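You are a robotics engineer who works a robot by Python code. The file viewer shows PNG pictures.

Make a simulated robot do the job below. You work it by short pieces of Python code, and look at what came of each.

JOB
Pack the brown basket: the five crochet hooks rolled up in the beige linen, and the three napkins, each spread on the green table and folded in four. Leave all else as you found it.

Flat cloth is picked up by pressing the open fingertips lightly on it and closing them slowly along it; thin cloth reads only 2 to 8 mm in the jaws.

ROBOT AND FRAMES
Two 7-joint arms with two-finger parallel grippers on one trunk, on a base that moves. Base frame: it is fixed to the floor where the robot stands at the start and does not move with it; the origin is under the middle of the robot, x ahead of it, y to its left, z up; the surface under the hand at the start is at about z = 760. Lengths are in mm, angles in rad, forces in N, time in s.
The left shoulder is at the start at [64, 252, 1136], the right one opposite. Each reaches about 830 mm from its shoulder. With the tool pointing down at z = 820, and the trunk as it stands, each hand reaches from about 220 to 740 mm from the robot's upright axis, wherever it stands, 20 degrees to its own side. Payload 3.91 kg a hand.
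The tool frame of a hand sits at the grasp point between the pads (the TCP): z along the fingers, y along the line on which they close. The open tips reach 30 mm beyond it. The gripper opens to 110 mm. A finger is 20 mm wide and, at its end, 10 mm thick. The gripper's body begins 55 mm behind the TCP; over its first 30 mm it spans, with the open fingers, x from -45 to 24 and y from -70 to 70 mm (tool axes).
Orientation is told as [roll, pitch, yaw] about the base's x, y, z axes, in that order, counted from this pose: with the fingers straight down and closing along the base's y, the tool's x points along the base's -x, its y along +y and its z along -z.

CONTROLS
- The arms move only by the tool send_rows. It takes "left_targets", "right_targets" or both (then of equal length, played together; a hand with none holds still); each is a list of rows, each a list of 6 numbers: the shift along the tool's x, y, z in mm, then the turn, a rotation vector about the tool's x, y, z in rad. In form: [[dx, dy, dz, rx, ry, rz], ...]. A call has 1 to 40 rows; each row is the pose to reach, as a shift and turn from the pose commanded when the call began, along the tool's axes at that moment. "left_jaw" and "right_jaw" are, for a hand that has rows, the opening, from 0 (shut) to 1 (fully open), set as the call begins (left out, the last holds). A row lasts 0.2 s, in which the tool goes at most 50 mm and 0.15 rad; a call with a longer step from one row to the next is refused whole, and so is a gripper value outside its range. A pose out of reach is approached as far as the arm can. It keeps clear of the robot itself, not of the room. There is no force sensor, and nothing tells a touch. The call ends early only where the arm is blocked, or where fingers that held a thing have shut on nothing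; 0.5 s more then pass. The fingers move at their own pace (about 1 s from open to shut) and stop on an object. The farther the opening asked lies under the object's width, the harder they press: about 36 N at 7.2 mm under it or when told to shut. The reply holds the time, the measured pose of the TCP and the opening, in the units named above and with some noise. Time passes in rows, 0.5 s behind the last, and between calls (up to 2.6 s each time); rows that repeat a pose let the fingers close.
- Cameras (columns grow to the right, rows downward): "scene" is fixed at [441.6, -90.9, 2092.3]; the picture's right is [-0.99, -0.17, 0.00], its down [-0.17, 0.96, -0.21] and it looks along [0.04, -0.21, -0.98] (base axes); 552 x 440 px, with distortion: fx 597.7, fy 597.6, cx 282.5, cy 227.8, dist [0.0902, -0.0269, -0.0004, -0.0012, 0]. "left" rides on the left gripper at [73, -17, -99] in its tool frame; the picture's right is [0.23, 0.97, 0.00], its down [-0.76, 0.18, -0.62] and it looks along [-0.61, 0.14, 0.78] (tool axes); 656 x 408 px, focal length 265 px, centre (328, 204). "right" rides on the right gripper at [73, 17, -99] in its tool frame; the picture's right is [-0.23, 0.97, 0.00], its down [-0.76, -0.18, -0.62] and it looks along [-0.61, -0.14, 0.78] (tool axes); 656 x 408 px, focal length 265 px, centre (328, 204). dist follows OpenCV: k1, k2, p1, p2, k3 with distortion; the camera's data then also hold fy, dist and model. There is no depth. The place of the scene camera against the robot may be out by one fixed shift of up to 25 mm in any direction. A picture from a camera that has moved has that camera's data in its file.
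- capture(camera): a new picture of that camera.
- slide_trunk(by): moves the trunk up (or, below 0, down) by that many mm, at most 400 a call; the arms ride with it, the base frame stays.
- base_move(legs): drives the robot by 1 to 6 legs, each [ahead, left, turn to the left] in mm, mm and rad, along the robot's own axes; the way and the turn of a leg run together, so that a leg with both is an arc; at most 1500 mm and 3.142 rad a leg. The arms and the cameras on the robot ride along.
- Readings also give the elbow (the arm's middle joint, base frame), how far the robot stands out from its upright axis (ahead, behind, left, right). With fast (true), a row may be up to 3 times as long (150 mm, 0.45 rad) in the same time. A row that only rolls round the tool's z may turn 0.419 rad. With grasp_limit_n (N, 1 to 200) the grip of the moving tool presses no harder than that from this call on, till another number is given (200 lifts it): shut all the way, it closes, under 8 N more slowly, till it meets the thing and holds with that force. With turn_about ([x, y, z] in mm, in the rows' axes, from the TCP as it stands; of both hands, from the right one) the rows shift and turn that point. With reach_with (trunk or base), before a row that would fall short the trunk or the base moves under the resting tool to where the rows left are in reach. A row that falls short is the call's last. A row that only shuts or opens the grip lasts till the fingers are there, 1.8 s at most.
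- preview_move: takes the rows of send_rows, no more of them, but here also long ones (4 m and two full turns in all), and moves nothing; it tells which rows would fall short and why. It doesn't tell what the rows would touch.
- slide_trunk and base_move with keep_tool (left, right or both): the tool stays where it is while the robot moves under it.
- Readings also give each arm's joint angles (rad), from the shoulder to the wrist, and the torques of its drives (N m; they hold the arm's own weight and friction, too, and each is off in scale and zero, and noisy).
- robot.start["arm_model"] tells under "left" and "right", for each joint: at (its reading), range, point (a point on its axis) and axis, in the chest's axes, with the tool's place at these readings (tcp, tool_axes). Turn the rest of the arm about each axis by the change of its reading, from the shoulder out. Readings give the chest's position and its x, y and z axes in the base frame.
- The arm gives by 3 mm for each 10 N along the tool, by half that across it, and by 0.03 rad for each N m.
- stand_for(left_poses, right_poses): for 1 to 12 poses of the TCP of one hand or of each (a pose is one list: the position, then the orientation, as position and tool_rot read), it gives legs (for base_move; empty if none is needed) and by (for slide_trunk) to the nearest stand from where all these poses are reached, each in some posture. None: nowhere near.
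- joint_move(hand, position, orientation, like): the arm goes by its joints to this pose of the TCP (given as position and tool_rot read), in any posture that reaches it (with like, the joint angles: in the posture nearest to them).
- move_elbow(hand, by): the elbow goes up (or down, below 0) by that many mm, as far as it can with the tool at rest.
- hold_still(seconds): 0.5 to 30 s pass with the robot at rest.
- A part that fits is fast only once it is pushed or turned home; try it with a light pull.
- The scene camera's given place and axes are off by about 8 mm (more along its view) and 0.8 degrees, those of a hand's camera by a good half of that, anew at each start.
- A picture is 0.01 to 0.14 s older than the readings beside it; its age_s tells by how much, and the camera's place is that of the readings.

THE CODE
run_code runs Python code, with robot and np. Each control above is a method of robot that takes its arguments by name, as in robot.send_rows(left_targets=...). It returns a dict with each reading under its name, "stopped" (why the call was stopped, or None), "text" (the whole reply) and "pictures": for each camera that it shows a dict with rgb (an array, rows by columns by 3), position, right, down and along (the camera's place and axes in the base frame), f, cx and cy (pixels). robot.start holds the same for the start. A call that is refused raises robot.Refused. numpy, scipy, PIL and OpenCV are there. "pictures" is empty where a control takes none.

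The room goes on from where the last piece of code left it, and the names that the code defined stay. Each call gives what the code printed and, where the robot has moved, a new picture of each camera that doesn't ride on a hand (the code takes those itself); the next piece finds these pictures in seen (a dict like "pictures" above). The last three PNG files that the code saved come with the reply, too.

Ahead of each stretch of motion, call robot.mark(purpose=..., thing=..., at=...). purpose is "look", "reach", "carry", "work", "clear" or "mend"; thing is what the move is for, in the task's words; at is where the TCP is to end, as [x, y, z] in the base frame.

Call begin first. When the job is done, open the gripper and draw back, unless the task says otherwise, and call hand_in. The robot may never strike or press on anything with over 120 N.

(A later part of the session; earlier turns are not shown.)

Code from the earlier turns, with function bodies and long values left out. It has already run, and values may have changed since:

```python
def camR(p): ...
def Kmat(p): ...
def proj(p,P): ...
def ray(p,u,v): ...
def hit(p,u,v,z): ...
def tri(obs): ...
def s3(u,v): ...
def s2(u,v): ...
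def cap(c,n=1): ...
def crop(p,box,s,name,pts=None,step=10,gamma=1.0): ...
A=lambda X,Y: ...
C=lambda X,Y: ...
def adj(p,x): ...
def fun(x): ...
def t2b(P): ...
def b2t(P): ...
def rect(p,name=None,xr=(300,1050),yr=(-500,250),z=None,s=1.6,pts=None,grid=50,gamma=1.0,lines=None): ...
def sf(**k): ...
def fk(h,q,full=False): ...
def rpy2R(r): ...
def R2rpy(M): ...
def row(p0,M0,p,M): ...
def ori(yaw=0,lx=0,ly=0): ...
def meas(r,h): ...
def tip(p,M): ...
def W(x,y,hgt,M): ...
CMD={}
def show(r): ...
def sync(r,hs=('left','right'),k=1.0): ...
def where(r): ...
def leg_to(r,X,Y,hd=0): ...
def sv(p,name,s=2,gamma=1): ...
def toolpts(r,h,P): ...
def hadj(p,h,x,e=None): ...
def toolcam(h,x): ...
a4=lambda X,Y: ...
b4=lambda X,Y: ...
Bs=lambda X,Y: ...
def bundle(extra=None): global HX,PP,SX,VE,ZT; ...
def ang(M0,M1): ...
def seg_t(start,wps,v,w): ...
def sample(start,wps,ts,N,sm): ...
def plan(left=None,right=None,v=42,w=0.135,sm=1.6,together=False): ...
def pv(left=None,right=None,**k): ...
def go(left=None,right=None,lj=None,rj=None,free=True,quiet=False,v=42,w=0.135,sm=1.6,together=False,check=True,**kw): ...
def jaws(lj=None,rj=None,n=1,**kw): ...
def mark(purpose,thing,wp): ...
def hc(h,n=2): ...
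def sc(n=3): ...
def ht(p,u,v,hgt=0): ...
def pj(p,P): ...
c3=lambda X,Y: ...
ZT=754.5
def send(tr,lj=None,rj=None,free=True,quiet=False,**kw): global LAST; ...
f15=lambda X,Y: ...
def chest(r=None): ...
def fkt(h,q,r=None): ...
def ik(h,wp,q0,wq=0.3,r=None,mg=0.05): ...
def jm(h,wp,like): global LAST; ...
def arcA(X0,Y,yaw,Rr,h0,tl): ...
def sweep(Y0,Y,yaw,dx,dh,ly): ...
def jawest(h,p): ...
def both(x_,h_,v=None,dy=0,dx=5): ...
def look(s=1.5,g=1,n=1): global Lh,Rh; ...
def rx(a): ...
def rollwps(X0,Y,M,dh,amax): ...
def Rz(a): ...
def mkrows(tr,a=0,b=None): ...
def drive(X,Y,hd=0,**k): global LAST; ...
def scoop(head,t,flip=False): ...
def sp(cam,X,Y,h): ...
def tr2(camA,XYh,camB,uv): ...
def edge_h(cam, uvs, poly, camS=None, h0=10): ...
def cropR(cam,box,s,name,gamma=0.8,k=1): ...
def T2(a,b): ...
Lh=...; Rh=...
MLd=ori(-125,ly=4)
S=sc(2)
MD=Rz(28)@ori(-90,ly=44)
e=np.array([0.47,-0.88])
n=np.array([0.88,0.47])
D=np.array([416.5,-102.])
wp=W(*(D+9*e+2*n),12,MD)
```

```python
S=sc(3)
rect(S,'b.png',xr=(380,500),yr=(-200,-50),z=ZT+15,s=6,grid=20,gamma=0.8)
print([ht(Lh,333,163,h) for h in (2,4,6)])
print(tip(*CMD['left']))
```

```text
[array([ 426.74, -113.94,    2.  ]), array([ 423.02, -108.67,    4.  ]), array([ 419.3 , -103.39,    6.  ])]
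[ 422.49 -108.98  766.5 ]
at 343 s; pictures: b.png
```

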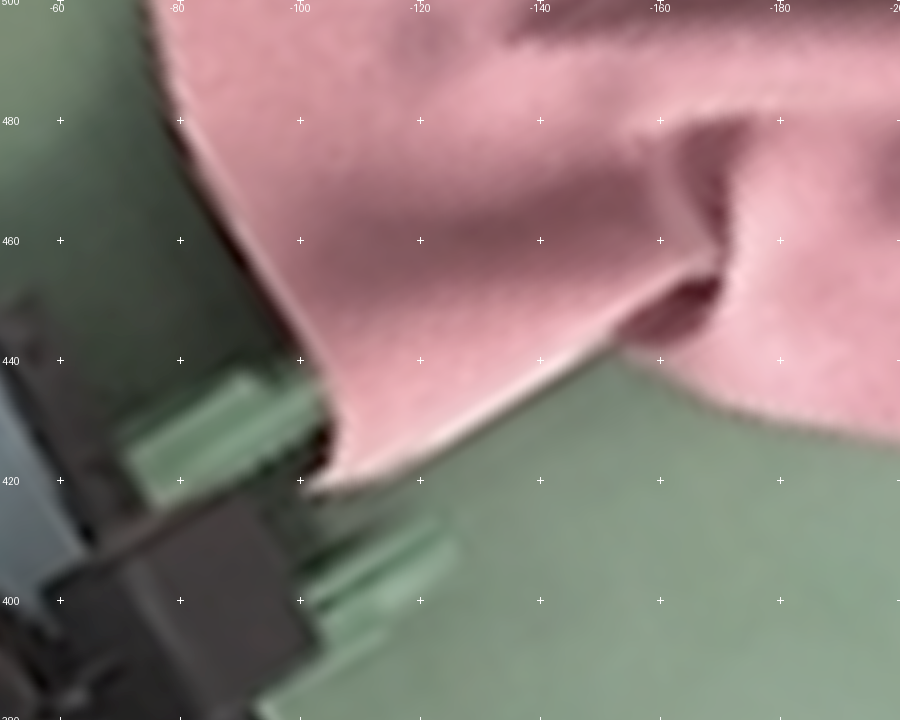

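```python
jaws(0,None,n=1,grasp_limit_n=25)
MD2=Rz(10)@ori(-90,ly=35)
mark('work','pink napkin',W(388,-76,16,MD2))
go(left=[(*W(404,-90,20,Rz(20)@ori(-90,ly=40)),7),(*W(390,-78,16,MD2),6)])
look(1.6,0.8,1)
S=sc(2)
rect(S,'b.png',xr=(360,740),yr=(-400,-20),z=ZT+5,s=2.6,grid=50,gamma=0.8)
```

```text
left tip [ 421.8 -108.9   12.2] err [-0.7 -0.   0.3] w 1.8 elbow [ 428.  312. 1008.] q [ 1.61  0.66 -2.06  2.4   0.09 -0.92  1.13]
right tip [ 566.  -274.6    7.7] err [-0.2  0.4  1.4] w 56.3 elbow [ 474. -535. 1119.] q [ 2.03  0.58 -2.04  1.88  1.4  -1.12 -0.23]
left tip [389.8 -78.   16.4] err [-0.1 -0.1  0.4] w 1.8 elbow [ 454.  313. 1081.] q [ 1.91  0.65 -2.26  2.44  0.4  -0.72  0.85]
right tip [ 565.9 -274.5    7.7] err [-0.2  0.5  1.4] w 56.3 elbow [ 474. -535. 1119.] q [ 2.03  0.58 -2.04  1.88  1.4  -1.12 -0.23]
at 346 s; pictures: scene, a.png, b.png
```

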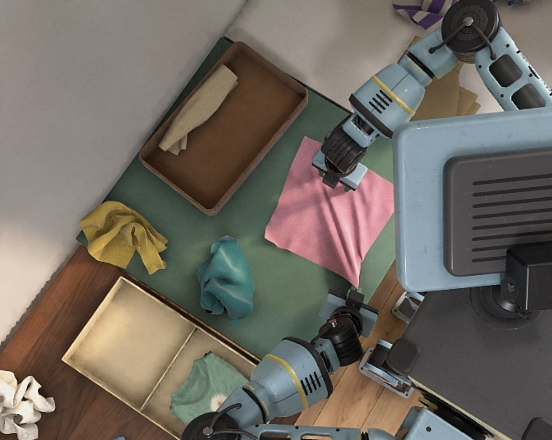

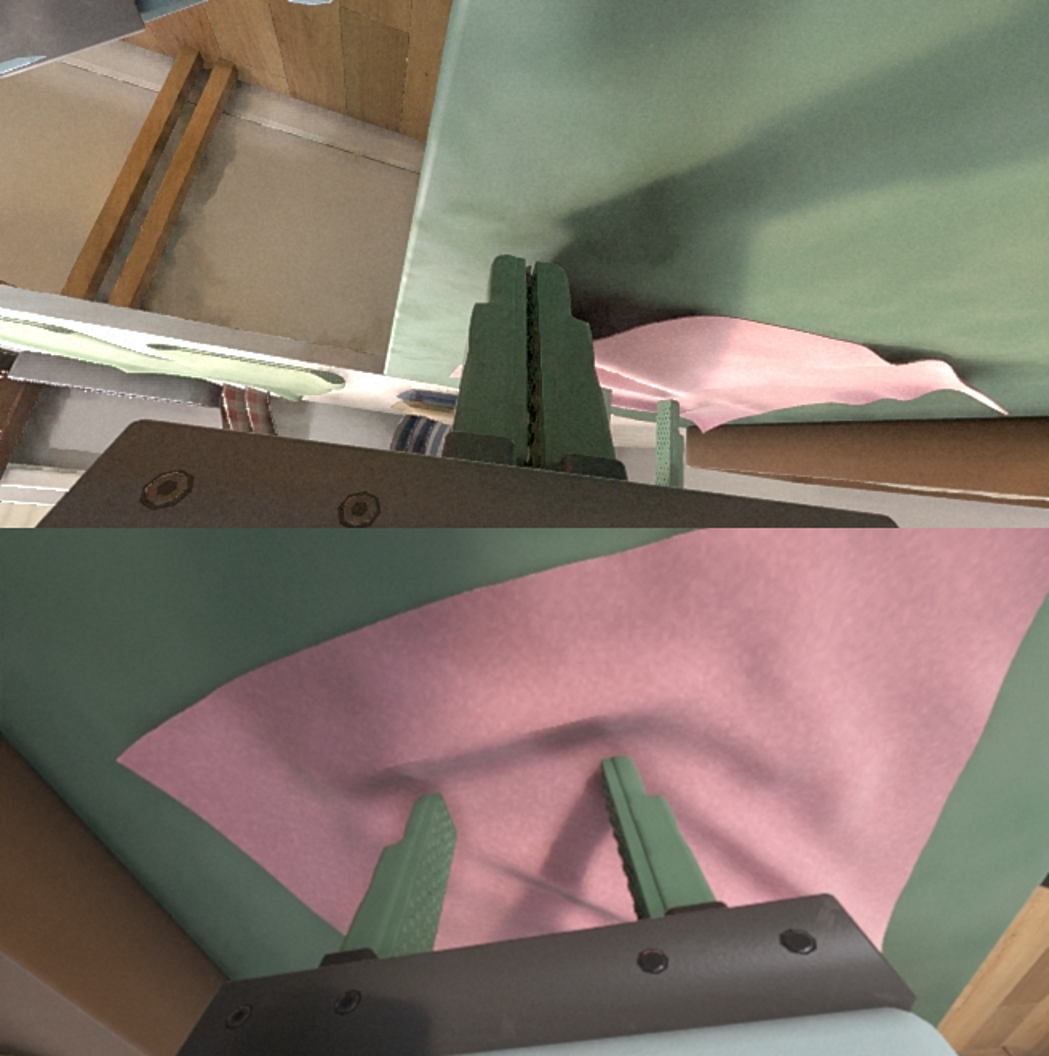

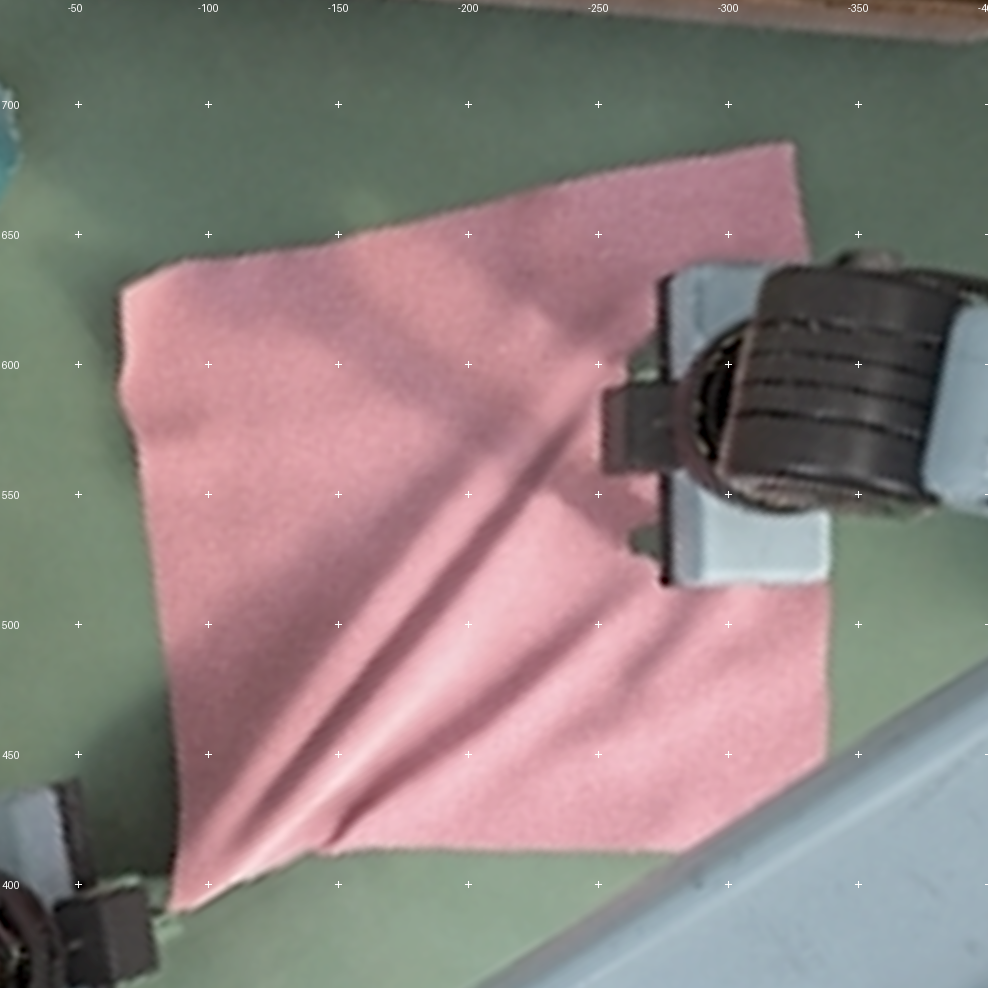

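```python
MD3=Rz(10)@ori(-90,ly=35)
go(left=[(*W(400,-83,13,MD3),5)],quiet=True)
mark('clear','pink napkin',W(400,-60,50,ori(-90,ly=10)))
go(left=[(*W(399,-82,13,MD3),0.5),(*W(388,-55,18,MD3),10),W(405,-60,55,ori(-90,ly=15))],right=[(*W(566,-275,12,ori(90)),3),W(540,-290,50,ori(90,ly=-5)),W(440,-325,55,ori(90,ly=-8))],lj=18,rj=44)
look(1.6,0.8,1)
S=sc(2)
rect(S,'b.png',xr=(360,740),yr=(-400,-20),z=ZT+5,s=2.6,grid=50,gamma=0.8)
```

```text
left tip [404.5 -60.2  55.5] err [-0.6 -0.1  0.5] w 17.8 elbow [ 489.  248. 1180.] q [ 2.23  0.43 -2.22  2.42  1.09 -0.83  0.52]
right tip [ 439.6 -325.1   54.8] err [-0.4 -0.1 -0.2] w 42.4 elbow [ 384. -640. 1137.] q [ 2.11  1.   -2.1   2.43  1.24 -1.1  -0.1 ]
at 351 s; pictures: scene, a.png, b.png
```

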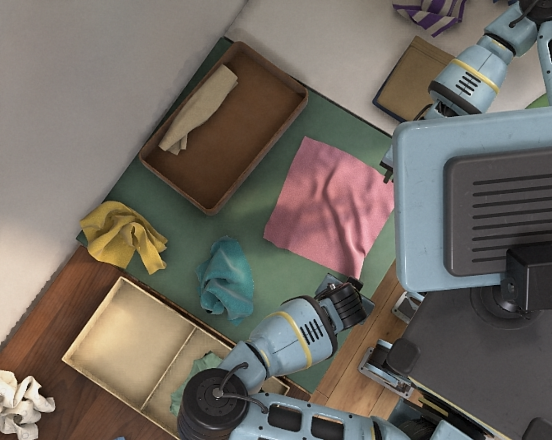

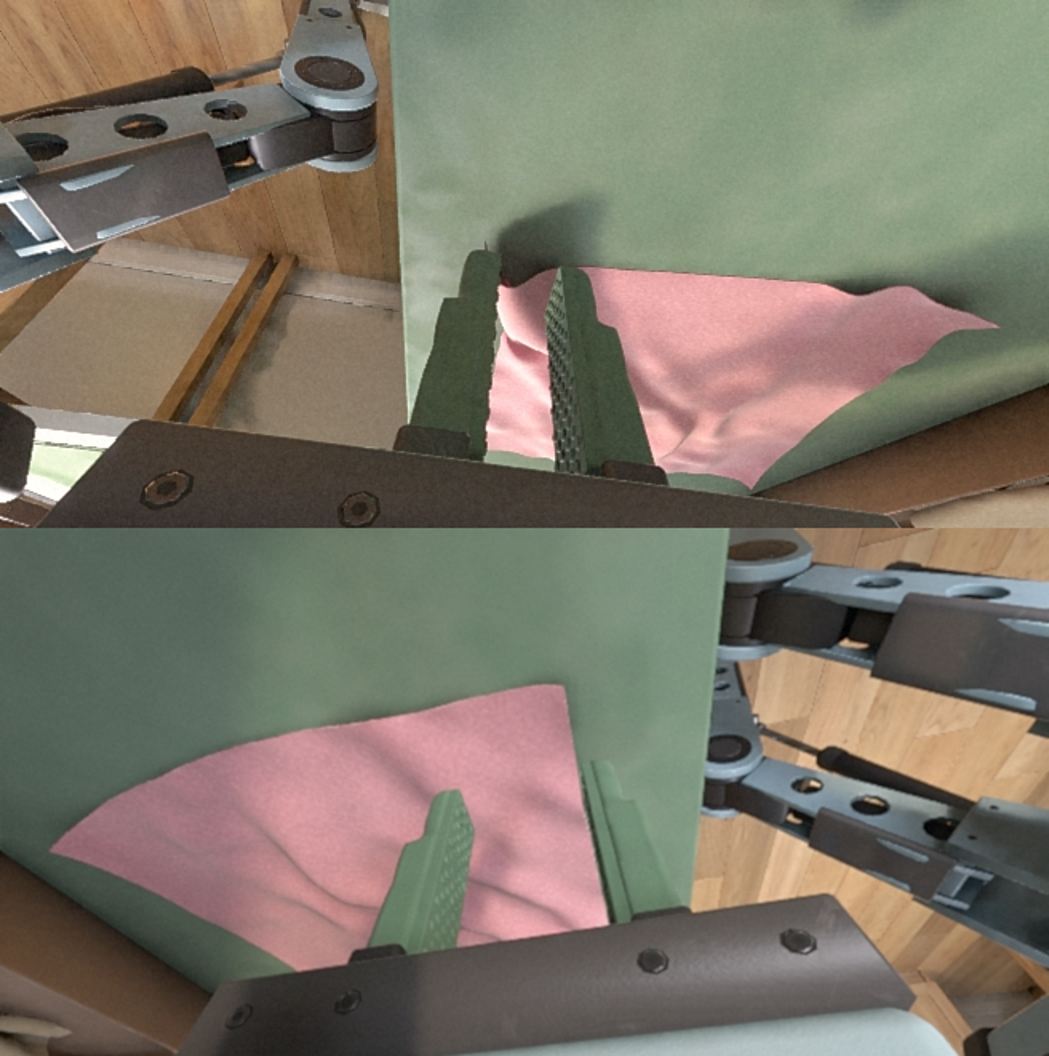

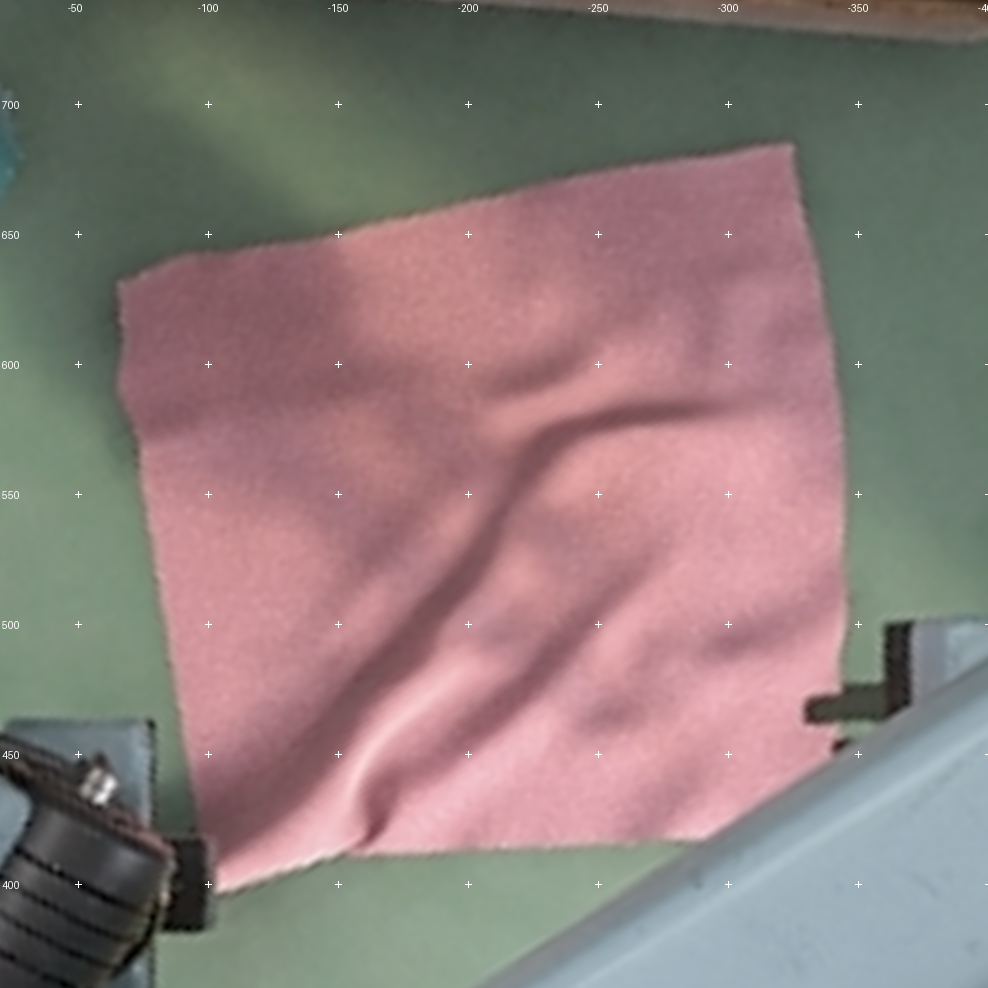

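```python
crop(Rh,(280,70,420,260),4,'c.png',gamma=0.9)
C_=ht(Rh,353,98,4); print('C',C_,ht(Rh,379,243,4))
print('A',ht(Lh,623,204,2),'B',ht(Lh,470,306,2),ht(Rh,31,201,4))
```

```text
C [ 417.61 -339.59    4.  ] [ 413.19 -171.17    4.  ]
A [660.58 -82.7    2.  ] B [ 720.24 -372.55    2.  ] [ 708.95 -311.26    4.  ]
at 351 s; pictures: c.png
```

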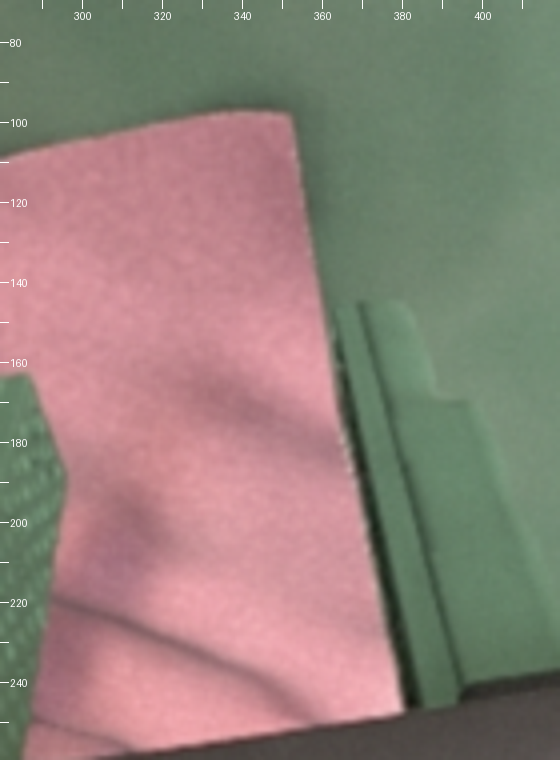

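```python
MRp=ori(90,lx=-3)
MLs=ori(-90)
mark('work','pink napkin',W(634,-78,3,MLs))
go(left=[W(520,-80,55,ori(-90,ly=5)),W(598,-90,25,MLs),(*W(598,-90,2.6,MLs),6)],right=[W(434,-325,22,MRp),(*W(434,-325,3.6,MRp),5)],lj=18,rj=44)
go(left=[(*W(630,-79,2.6,MLs),5)],quiet=True)
go(left=[(*W(630,-79,12,MLs),5),W(600,-75,50,MLs),W(420,-78,50,ori(-90,ly=8))],lj=44)
look(1.6,0.8,1)
S=sc(2)
rect(S,'b.png',xr=(360,740),yr=(-400,-20),z=ZT+5,s=2.6,grid=50,gamma=0.8)
```

```text
left tip [597.6 -90.6   4.8] err [-0.4 -0.7  2.2] w 17.8 elbow [ 514.  151. 1151.] q [ 2.14  0.13 -2.2   1.56  1.7  -0.97 -0.22]
right tip [ 435.1 -324.7    7.1] err [1.1 0.1 3.5] w 44.7 elbow [ 421. -606. 1111.] q [ 2.    0.84 -2.16  2.39  1.02 -1.18  0.1 ]
left tip [419.1 -78.1  50.2] err [-0.8 -0.2  0.2] w 44.0 elbow [ 503.  190. 1200.] q [ 2.3   0.25 -2.22  2.3   1.29 -0.86  0.5 ]
right tip [ 435.1 -324.7    7.2] err [1.1 0.1 3.6] w 44.8 elbow [ 421. -606. 1110.] q [ 2.01  0.84 -2.16  2.39  1.03 -1.18  0.1 ]
at 358 s; pictures: scene, a.png, b.png
```

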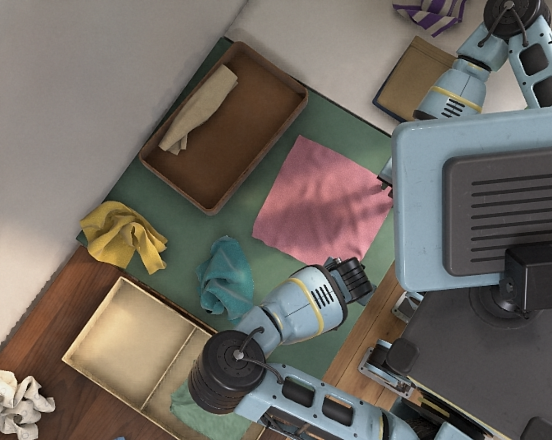

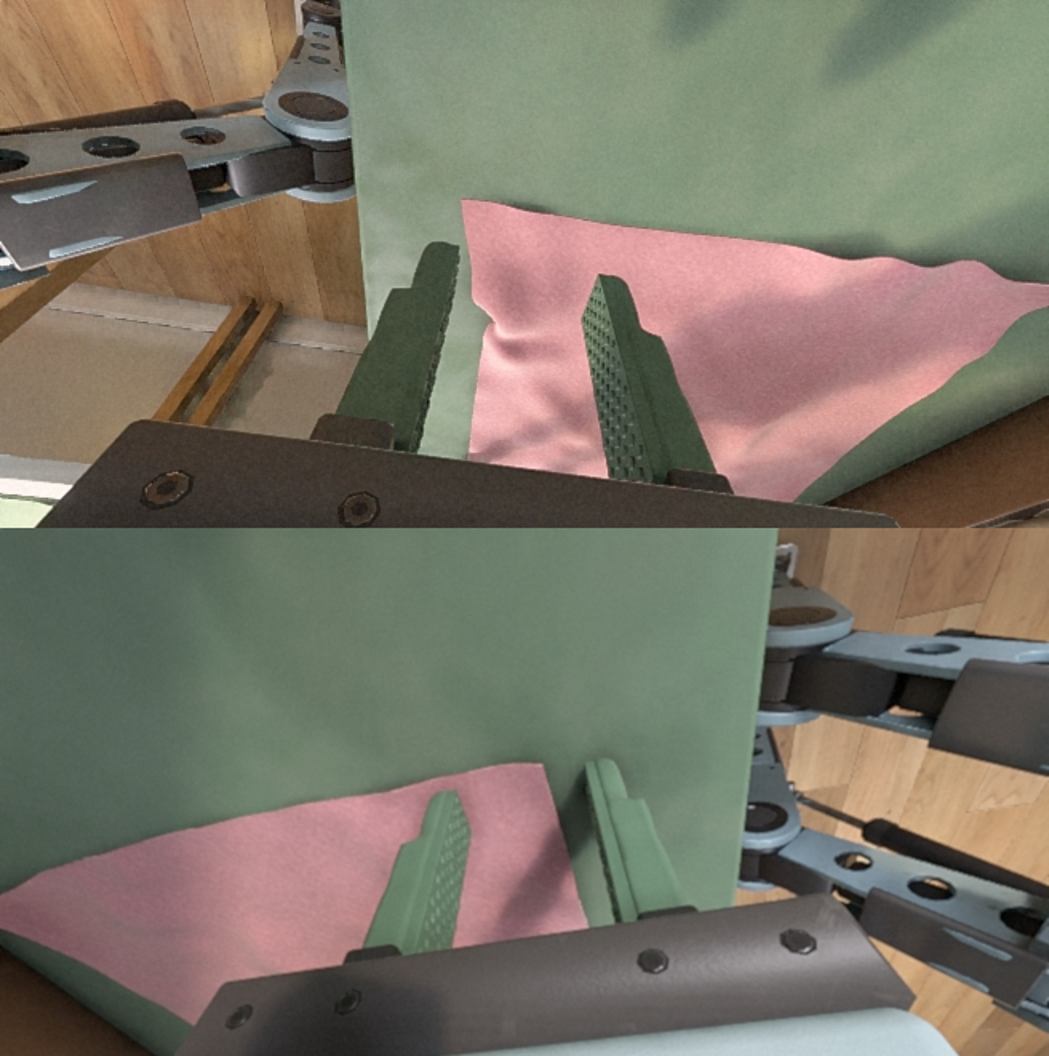

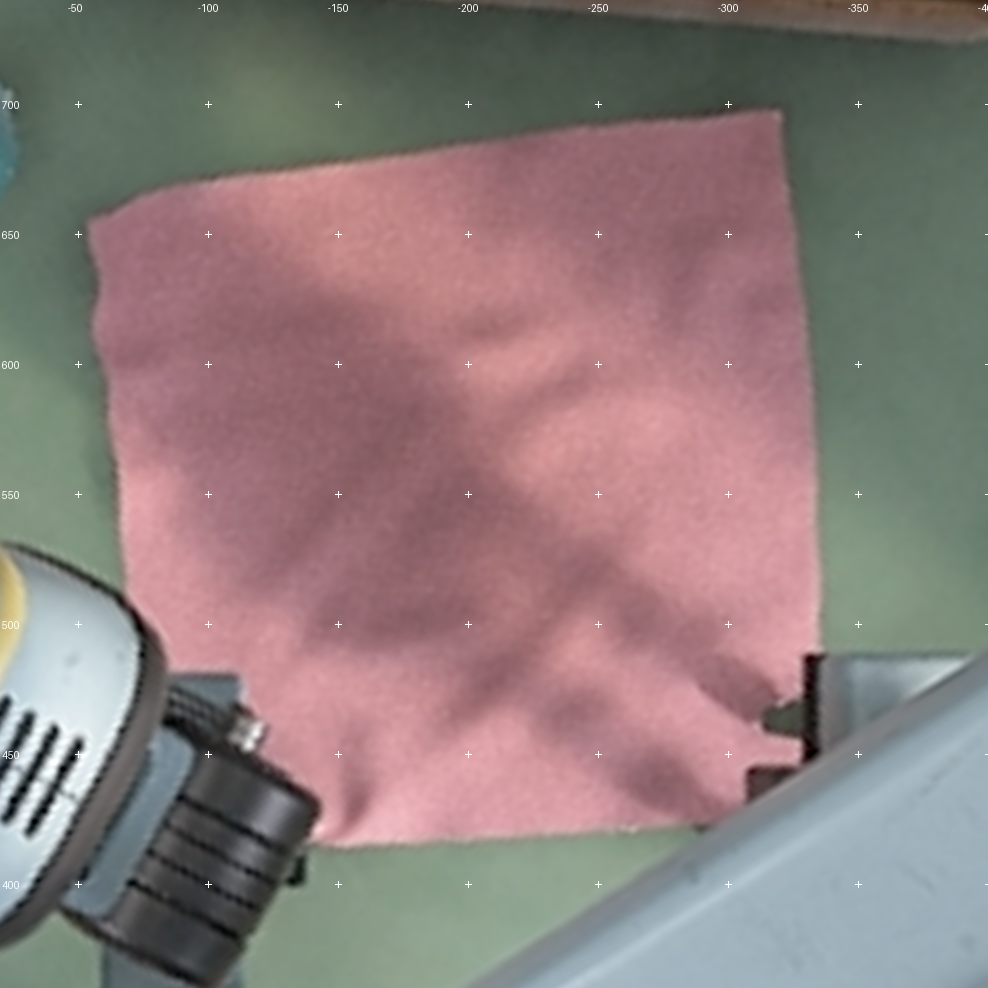

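```python
D_=ht(Lh,289,125,2); C_=ht(Rh,339,147,5)
print(D_,ht(Lh,296,188,2),ht(Lh,500,153,2),C_,ht(Rh,366,250,5))
MLp=Rz(6)@ori(-90,lx=-3); MRp=Rz(3)@ori(90,lx=-3)
wl=W(D_[0]+18,D_[1]-13,20,MLp); wr=W(C_[0]+16,C_[1]+15,21,MRp)
mark('reach','pink napkin',wl)
go([wl],[(*wr,6)],v=15)
look(1.6,0.8,2)
S=sc(2)
rect(S,'b.png',xr=(360,740),yr=(-400,-20),z=ZT+5,s=2.6,grid=50,gamma=0.8)
```

```text
[392.53 -81.2    2.  ] [ 404.09 -135.32    2.  ] [536.35 -68.54   2.  ] [ 426.2  -336.59    5.  ] [ 422.23 -250.54    5.  ]
left tip [410.2 -94.8  20. ] err [-0.4 -0.5  0. ] w 44.0 elbow [ 513.  128. 1175.] q [ 2.22  0.06 -2.21  2.21  1.27 -1.    0.72]
right tip [ 441.9 -321.9   21.7] err [-0.2 -0.3  0.7] w 45.2 elbow [ 423. -606. 1120.] q [ 2.05  0.84 -2.14  2.4   1.09 -1.19  0.04]
at 359 s; pictures: scene, a.png, b.png
```

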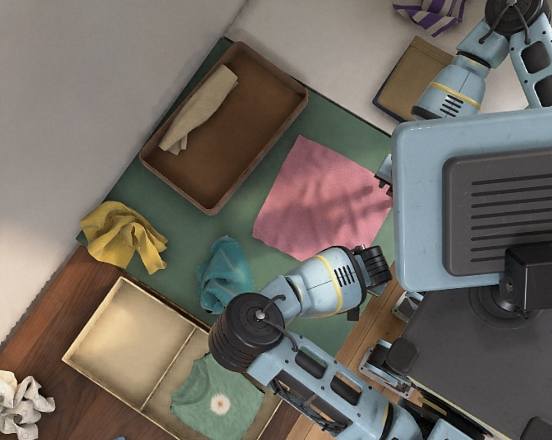

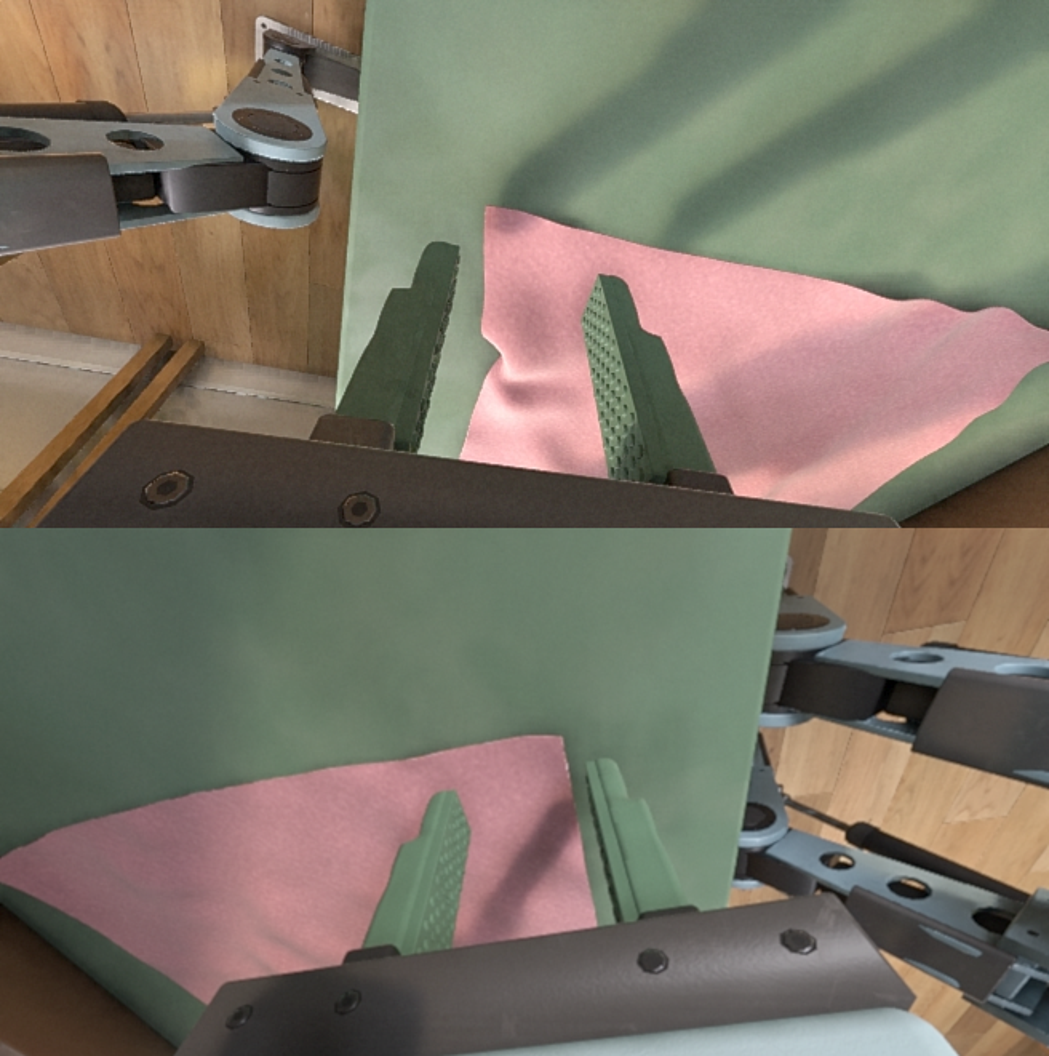

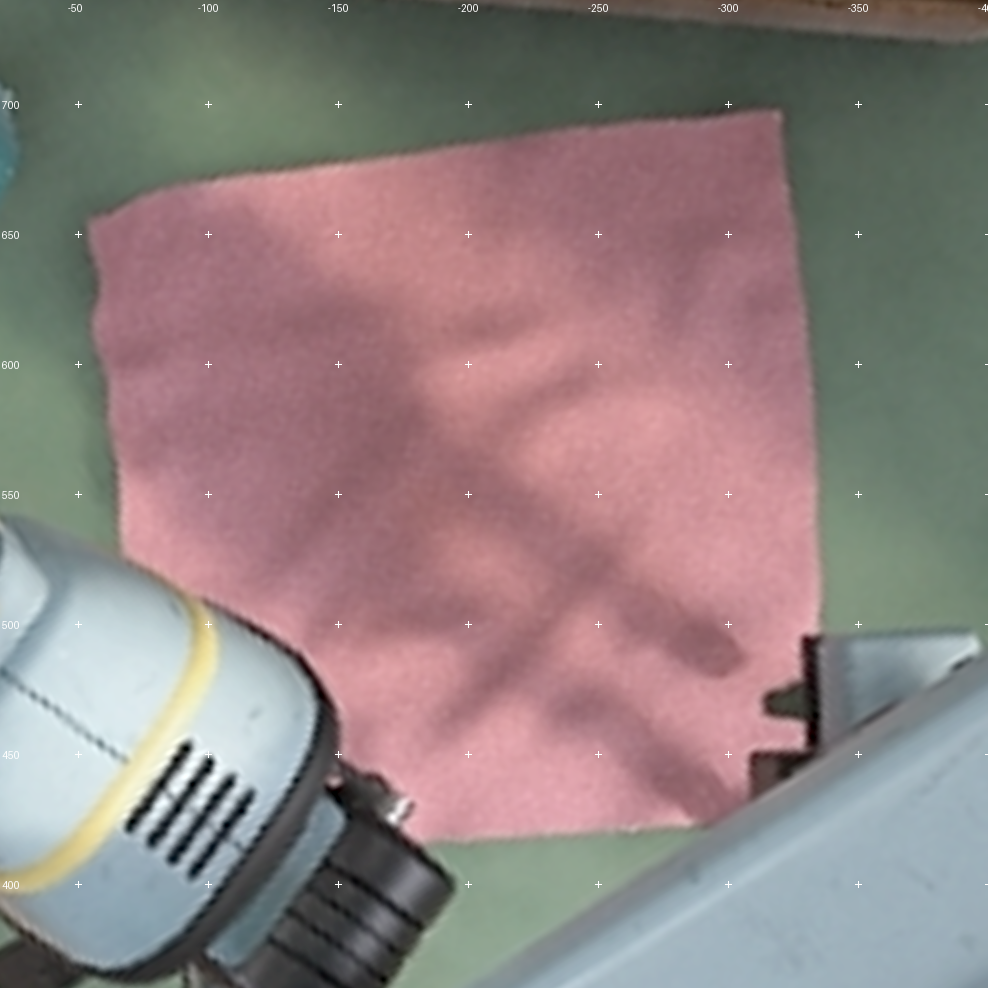

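```python
D_=ht(Lh,303,129,2); C_=ht(Rh,352,131,5)
print(D_,ht(Lh,302,200,2),C_)
wl=W(D_[0]+19,D_[1]-13,2.4,MLp); wr=W(C_[0]+16,C_[1]+15,4.2,MRp)
mark('reach','pink napkin',wl)
go([(*wl,5)],[(*wr,5)])
jaws(0,0,n=3,grasp_limit_n=7)
jaws(0,0,n=1,grasp_limit_n=25)
look(1.6,0.8,1)
```

```text
[392.54 -80.23   2.  ] [ 404.61 -126.78    2.  ] [ 425.52 -335.81    5.  ]
left tip [411.  -93.9   6.1] err [-0.5 -0.6  3.7] w 43.5 elbow [ 513.  127. 1163.] q [ 2.18  0.06 -2.23  2.18  1.24 -0.99  0.72]
right tip [ 441.5 -321.1    7. ] err [ 0.2 -0.2  2.8] w 44.9 elbow [ 425. -601. 1111.] q [ 2.01  0.83 -2.15  2.37  1.05 -1.18  0.04]
left tip [411.3 -93.8   5.3] err [-0.2 -0.7  2.9] w 8.3 elbow [ 513.  122. 1166.] q [ 2.19  0.05 -2.24  2.17  1.25 -0.98  0.72]
right tip [ 441.2 -320.4    7.1] err [-0.5  0.3  2.9] w 9.1 elbow [ 424. -602. 1111.] q [ 2.    0.83 -2.15  2.37  1.03 -1.18  0.04]
left tip [411.9 -93.7   5.7] err [ 0.1 -0.4  3.2] w 2.1 elbow [ 513.  123. 1166.] q [ 2.19  0.05 -2.24  2.18  1.23 -0.98  0.73]
right tip [ 442.8 -320.3    8.8] err [1.  0.6 4.5] w 1.8 elbow [ 425. -601. 1111.] q [ 2.01  0.82 -2.15  2.37  1.03 -1.19  0.05]
at 365 s; pictures: scene, a.png
```

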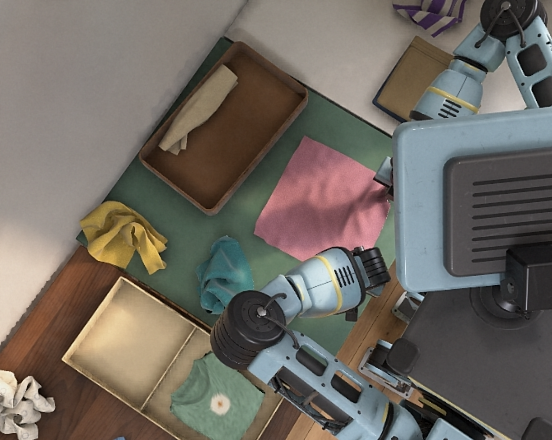

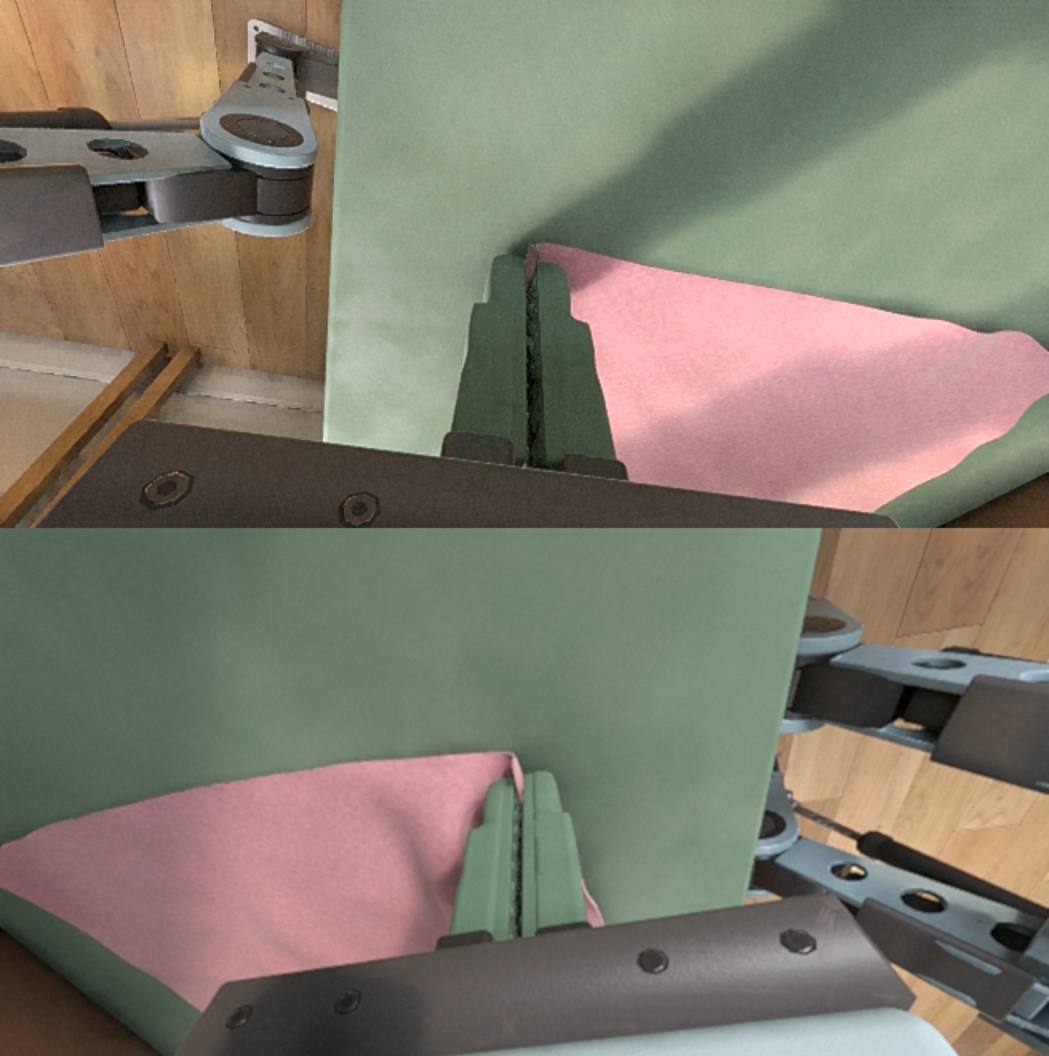

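```python
crop(Lh,(300,140,370,210),10,'a.png',gamma=0.8)
crop(Rh,(290,130,390,260),7,'c.png',gamma=0.8)
S=sc(3)
rect(S,'b.png',xr=(360,740),yr=(-400,-20),z=ZT+5,s=2.6,grid=50,gamma=0.8)
```

```text
at 365 s; pictures: a.png, c.png, b.png
```

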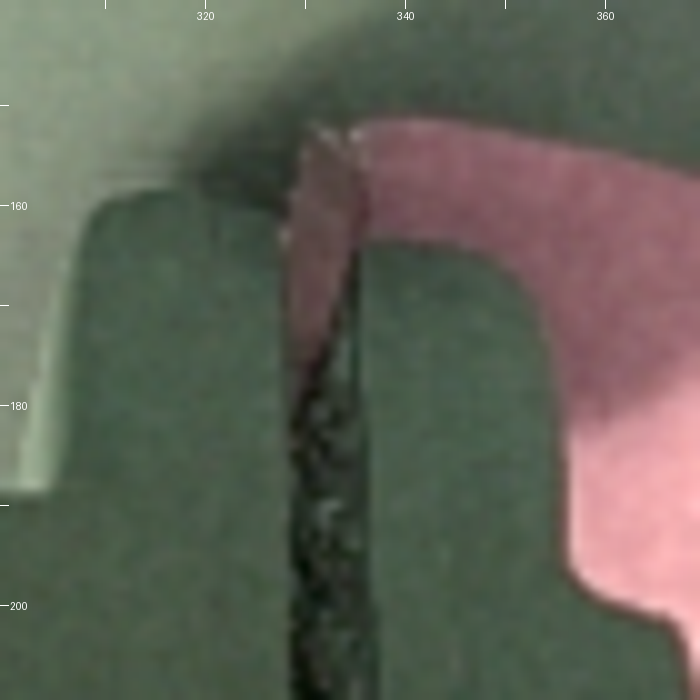

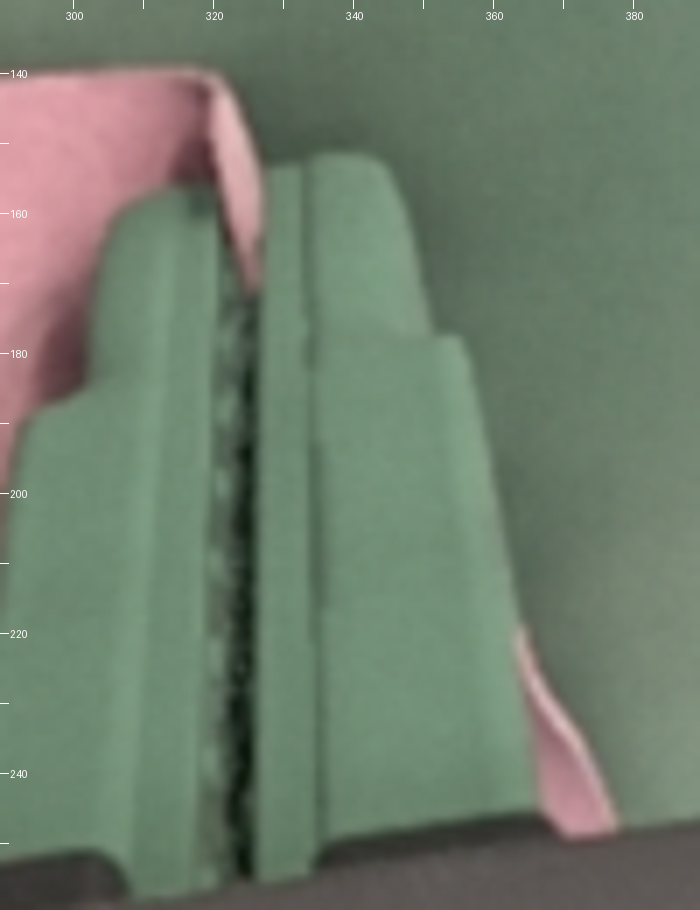

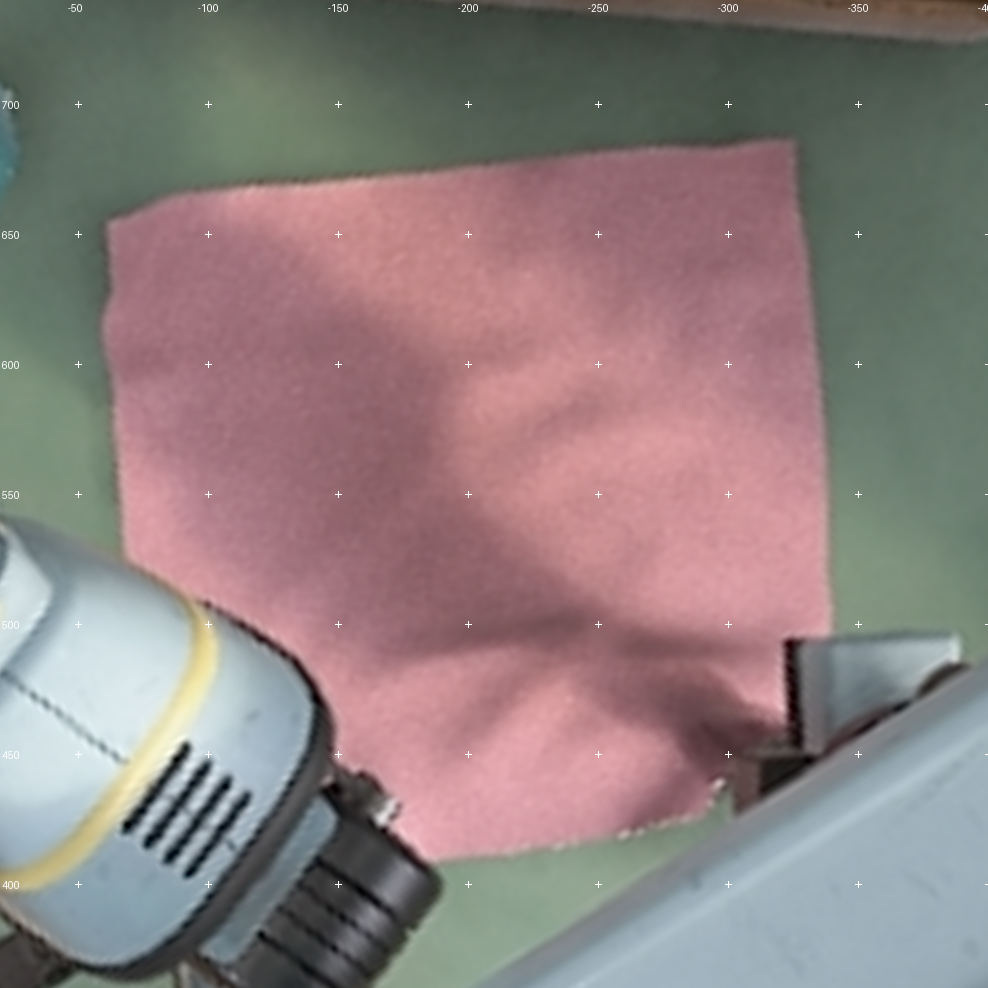

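```python
def OL(lx,yaw=5,ly=0): return Rz(yaw)@ori(-90,lx=lx,ly=ly)
def OR(lx,yaw=4,ly=0): return Rz(yaw)@ori(90,lx=lx,ly=ly)
Lw=[(*W(416,-90,35,OL(0)),14),W(460,-83,85,OL(8)),W(530,-77,100,OL(15)),W(600,-72,65,OL(20)),(*W(636,-70,22,OL(20)),14)]
Rw=[(*W(445,-321,37,OR(0)),14),W(485,-319,87,OR(8)),W(553,-316,102,OR(15)),W(621,-312,67,OR(20)),(*W(655,-309,24,OR(20)),14)]
mark('work','pink napkin',Rw[-1])
go(Lw,Rw,v=20,together=True)
look(1.6,0.8,1)
S=sc(2)
rect(S,'b.png',xr=(400,760),yr=(-400,-20),z=ZT+5,s=2.6,grid=50,gamma=0.8)
```

```text
left tip [635.1 -70.3  21.9] err [-0.9 -0.3 -0.1] w 2.1 elbow [ 513.  140. 1105.] q [ 1.98  0.11 -2.03  1.04  2.06 -1.35 -0.68]
right tip [ 654.9 -308.8   24.3] err [-0.2  0.1  0.3] w 1.8 elbow [ 499. -473. 1102.] q [ 1.96  0.38 -1.96  1.13  1.9  -1.45 -0.96]
at 369 s; pictures: scene, a.png, b.png
```

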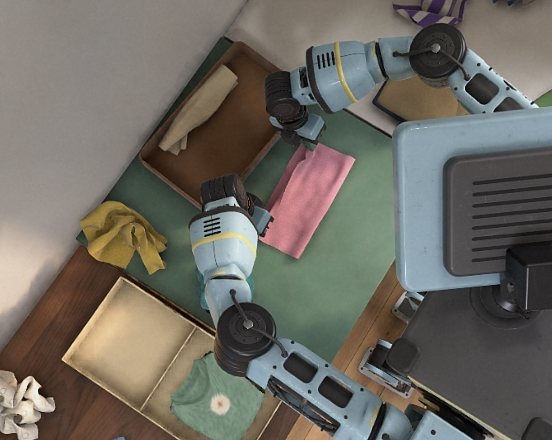

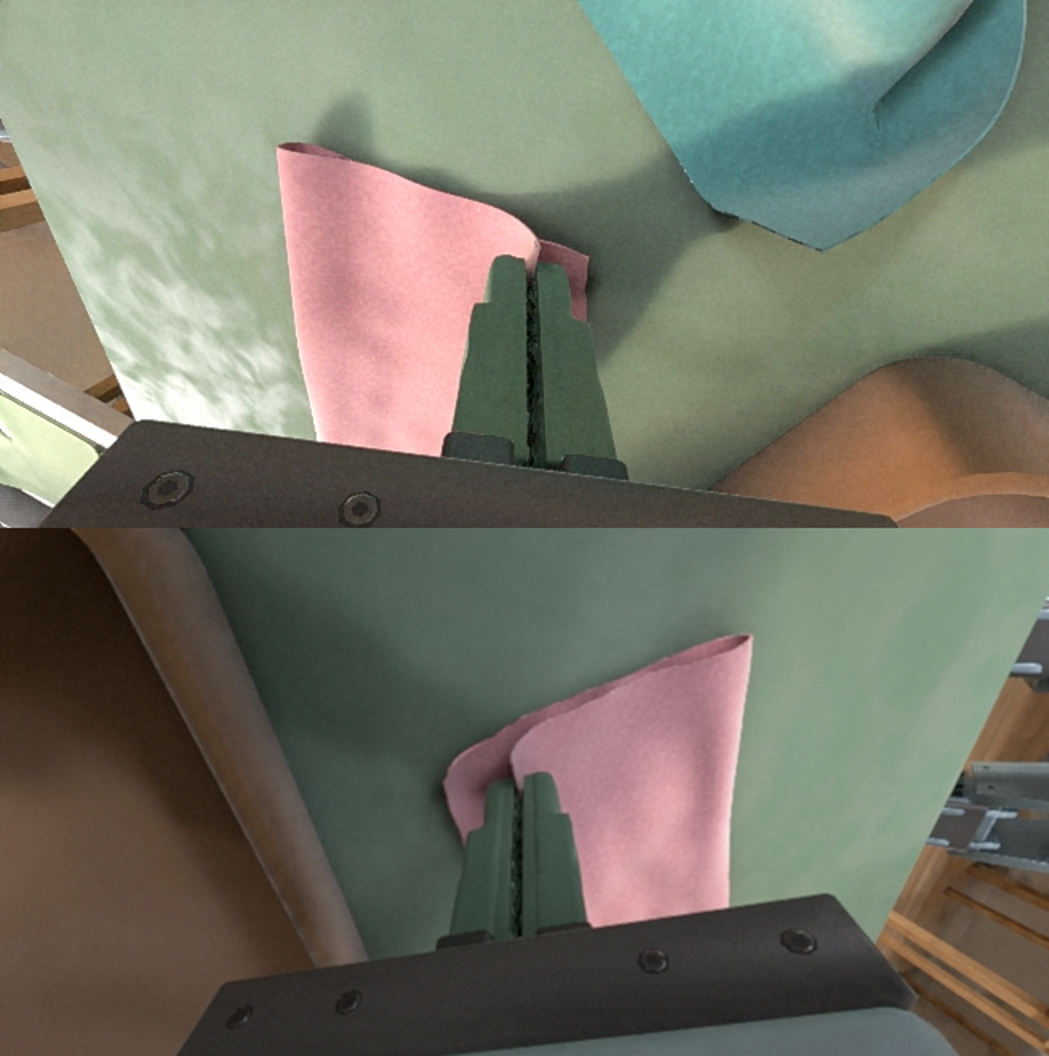

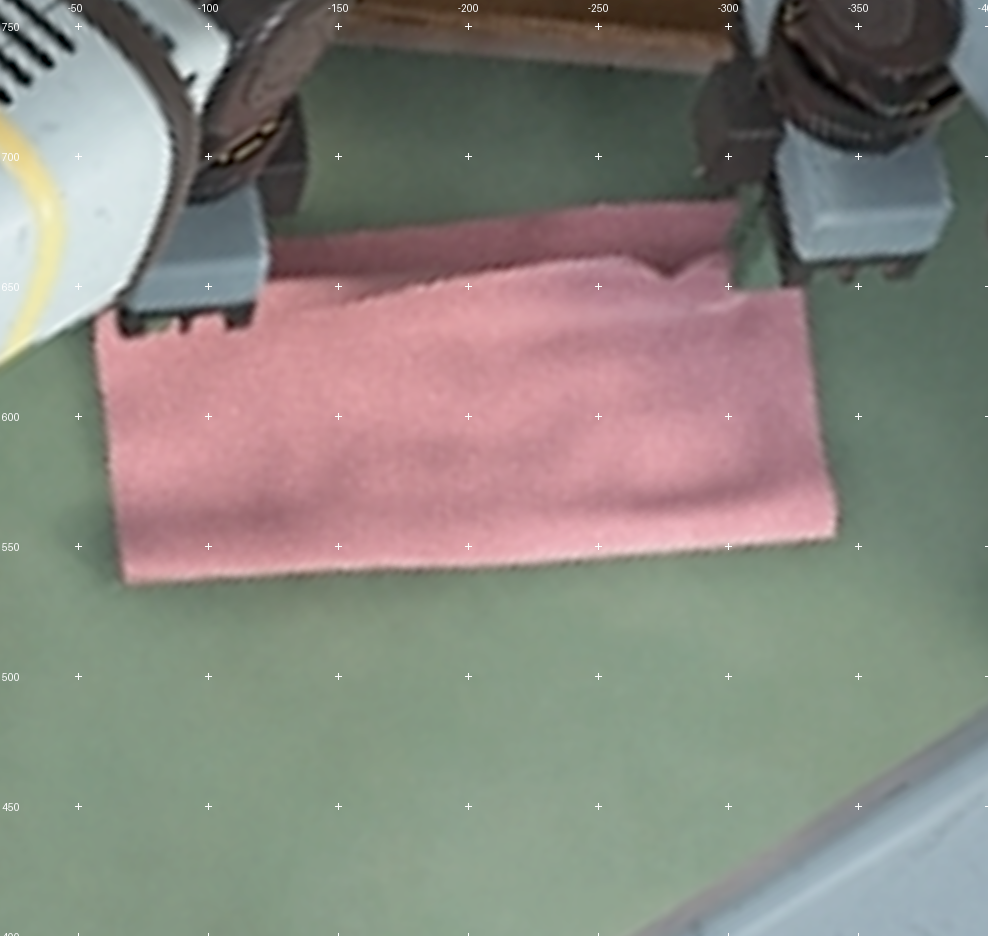

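```python
mark('clear','pink napkin',W(700,-309,60,OR(0)))
go([(*W(637,-71,16,OL(10)),2)],[(*W(656,-310,19,OR(10)),2)],lj=20,rj=20,together=True,w=0.05,quiet=True)
go([(*W(660,-69,13,OL(0)),7),(*W(688,-67,14,OL(0)),9),W(680,-62,60,OL(0))],[(*W(678,-309,16.5,OR(0)),7),(*W(703,-308,17.5,OR(0)),9),W(695,-315,60,OR(0))],together=True)
look(1.6,0.8,1)
S=sc(2)
rect(S,'b.png',xr=(400,760),yr=(-400,-20),z=ZT+5,s=2.6,grid=50,gamma=0.8)
```

```text
left tip [679.6 -62.4  59.1] err [-0.3 -0.5 -0.9] w 20.2 elbow [ 512.  163. 1160.] q [ 2.15  0.18 -2.09  1.3   1.84 -1.13 -0.45]
right tip [ 694.2 -315.    60.5] err [-0.8 -0.1  0.5] w 19.7 elbow [ 484. -515. 1142.] q [ 2.1   0.52 -1.98  1.41  1.69 -1.2  -0.78]
at 373 s; pictures: scene, a.png, b.png
```

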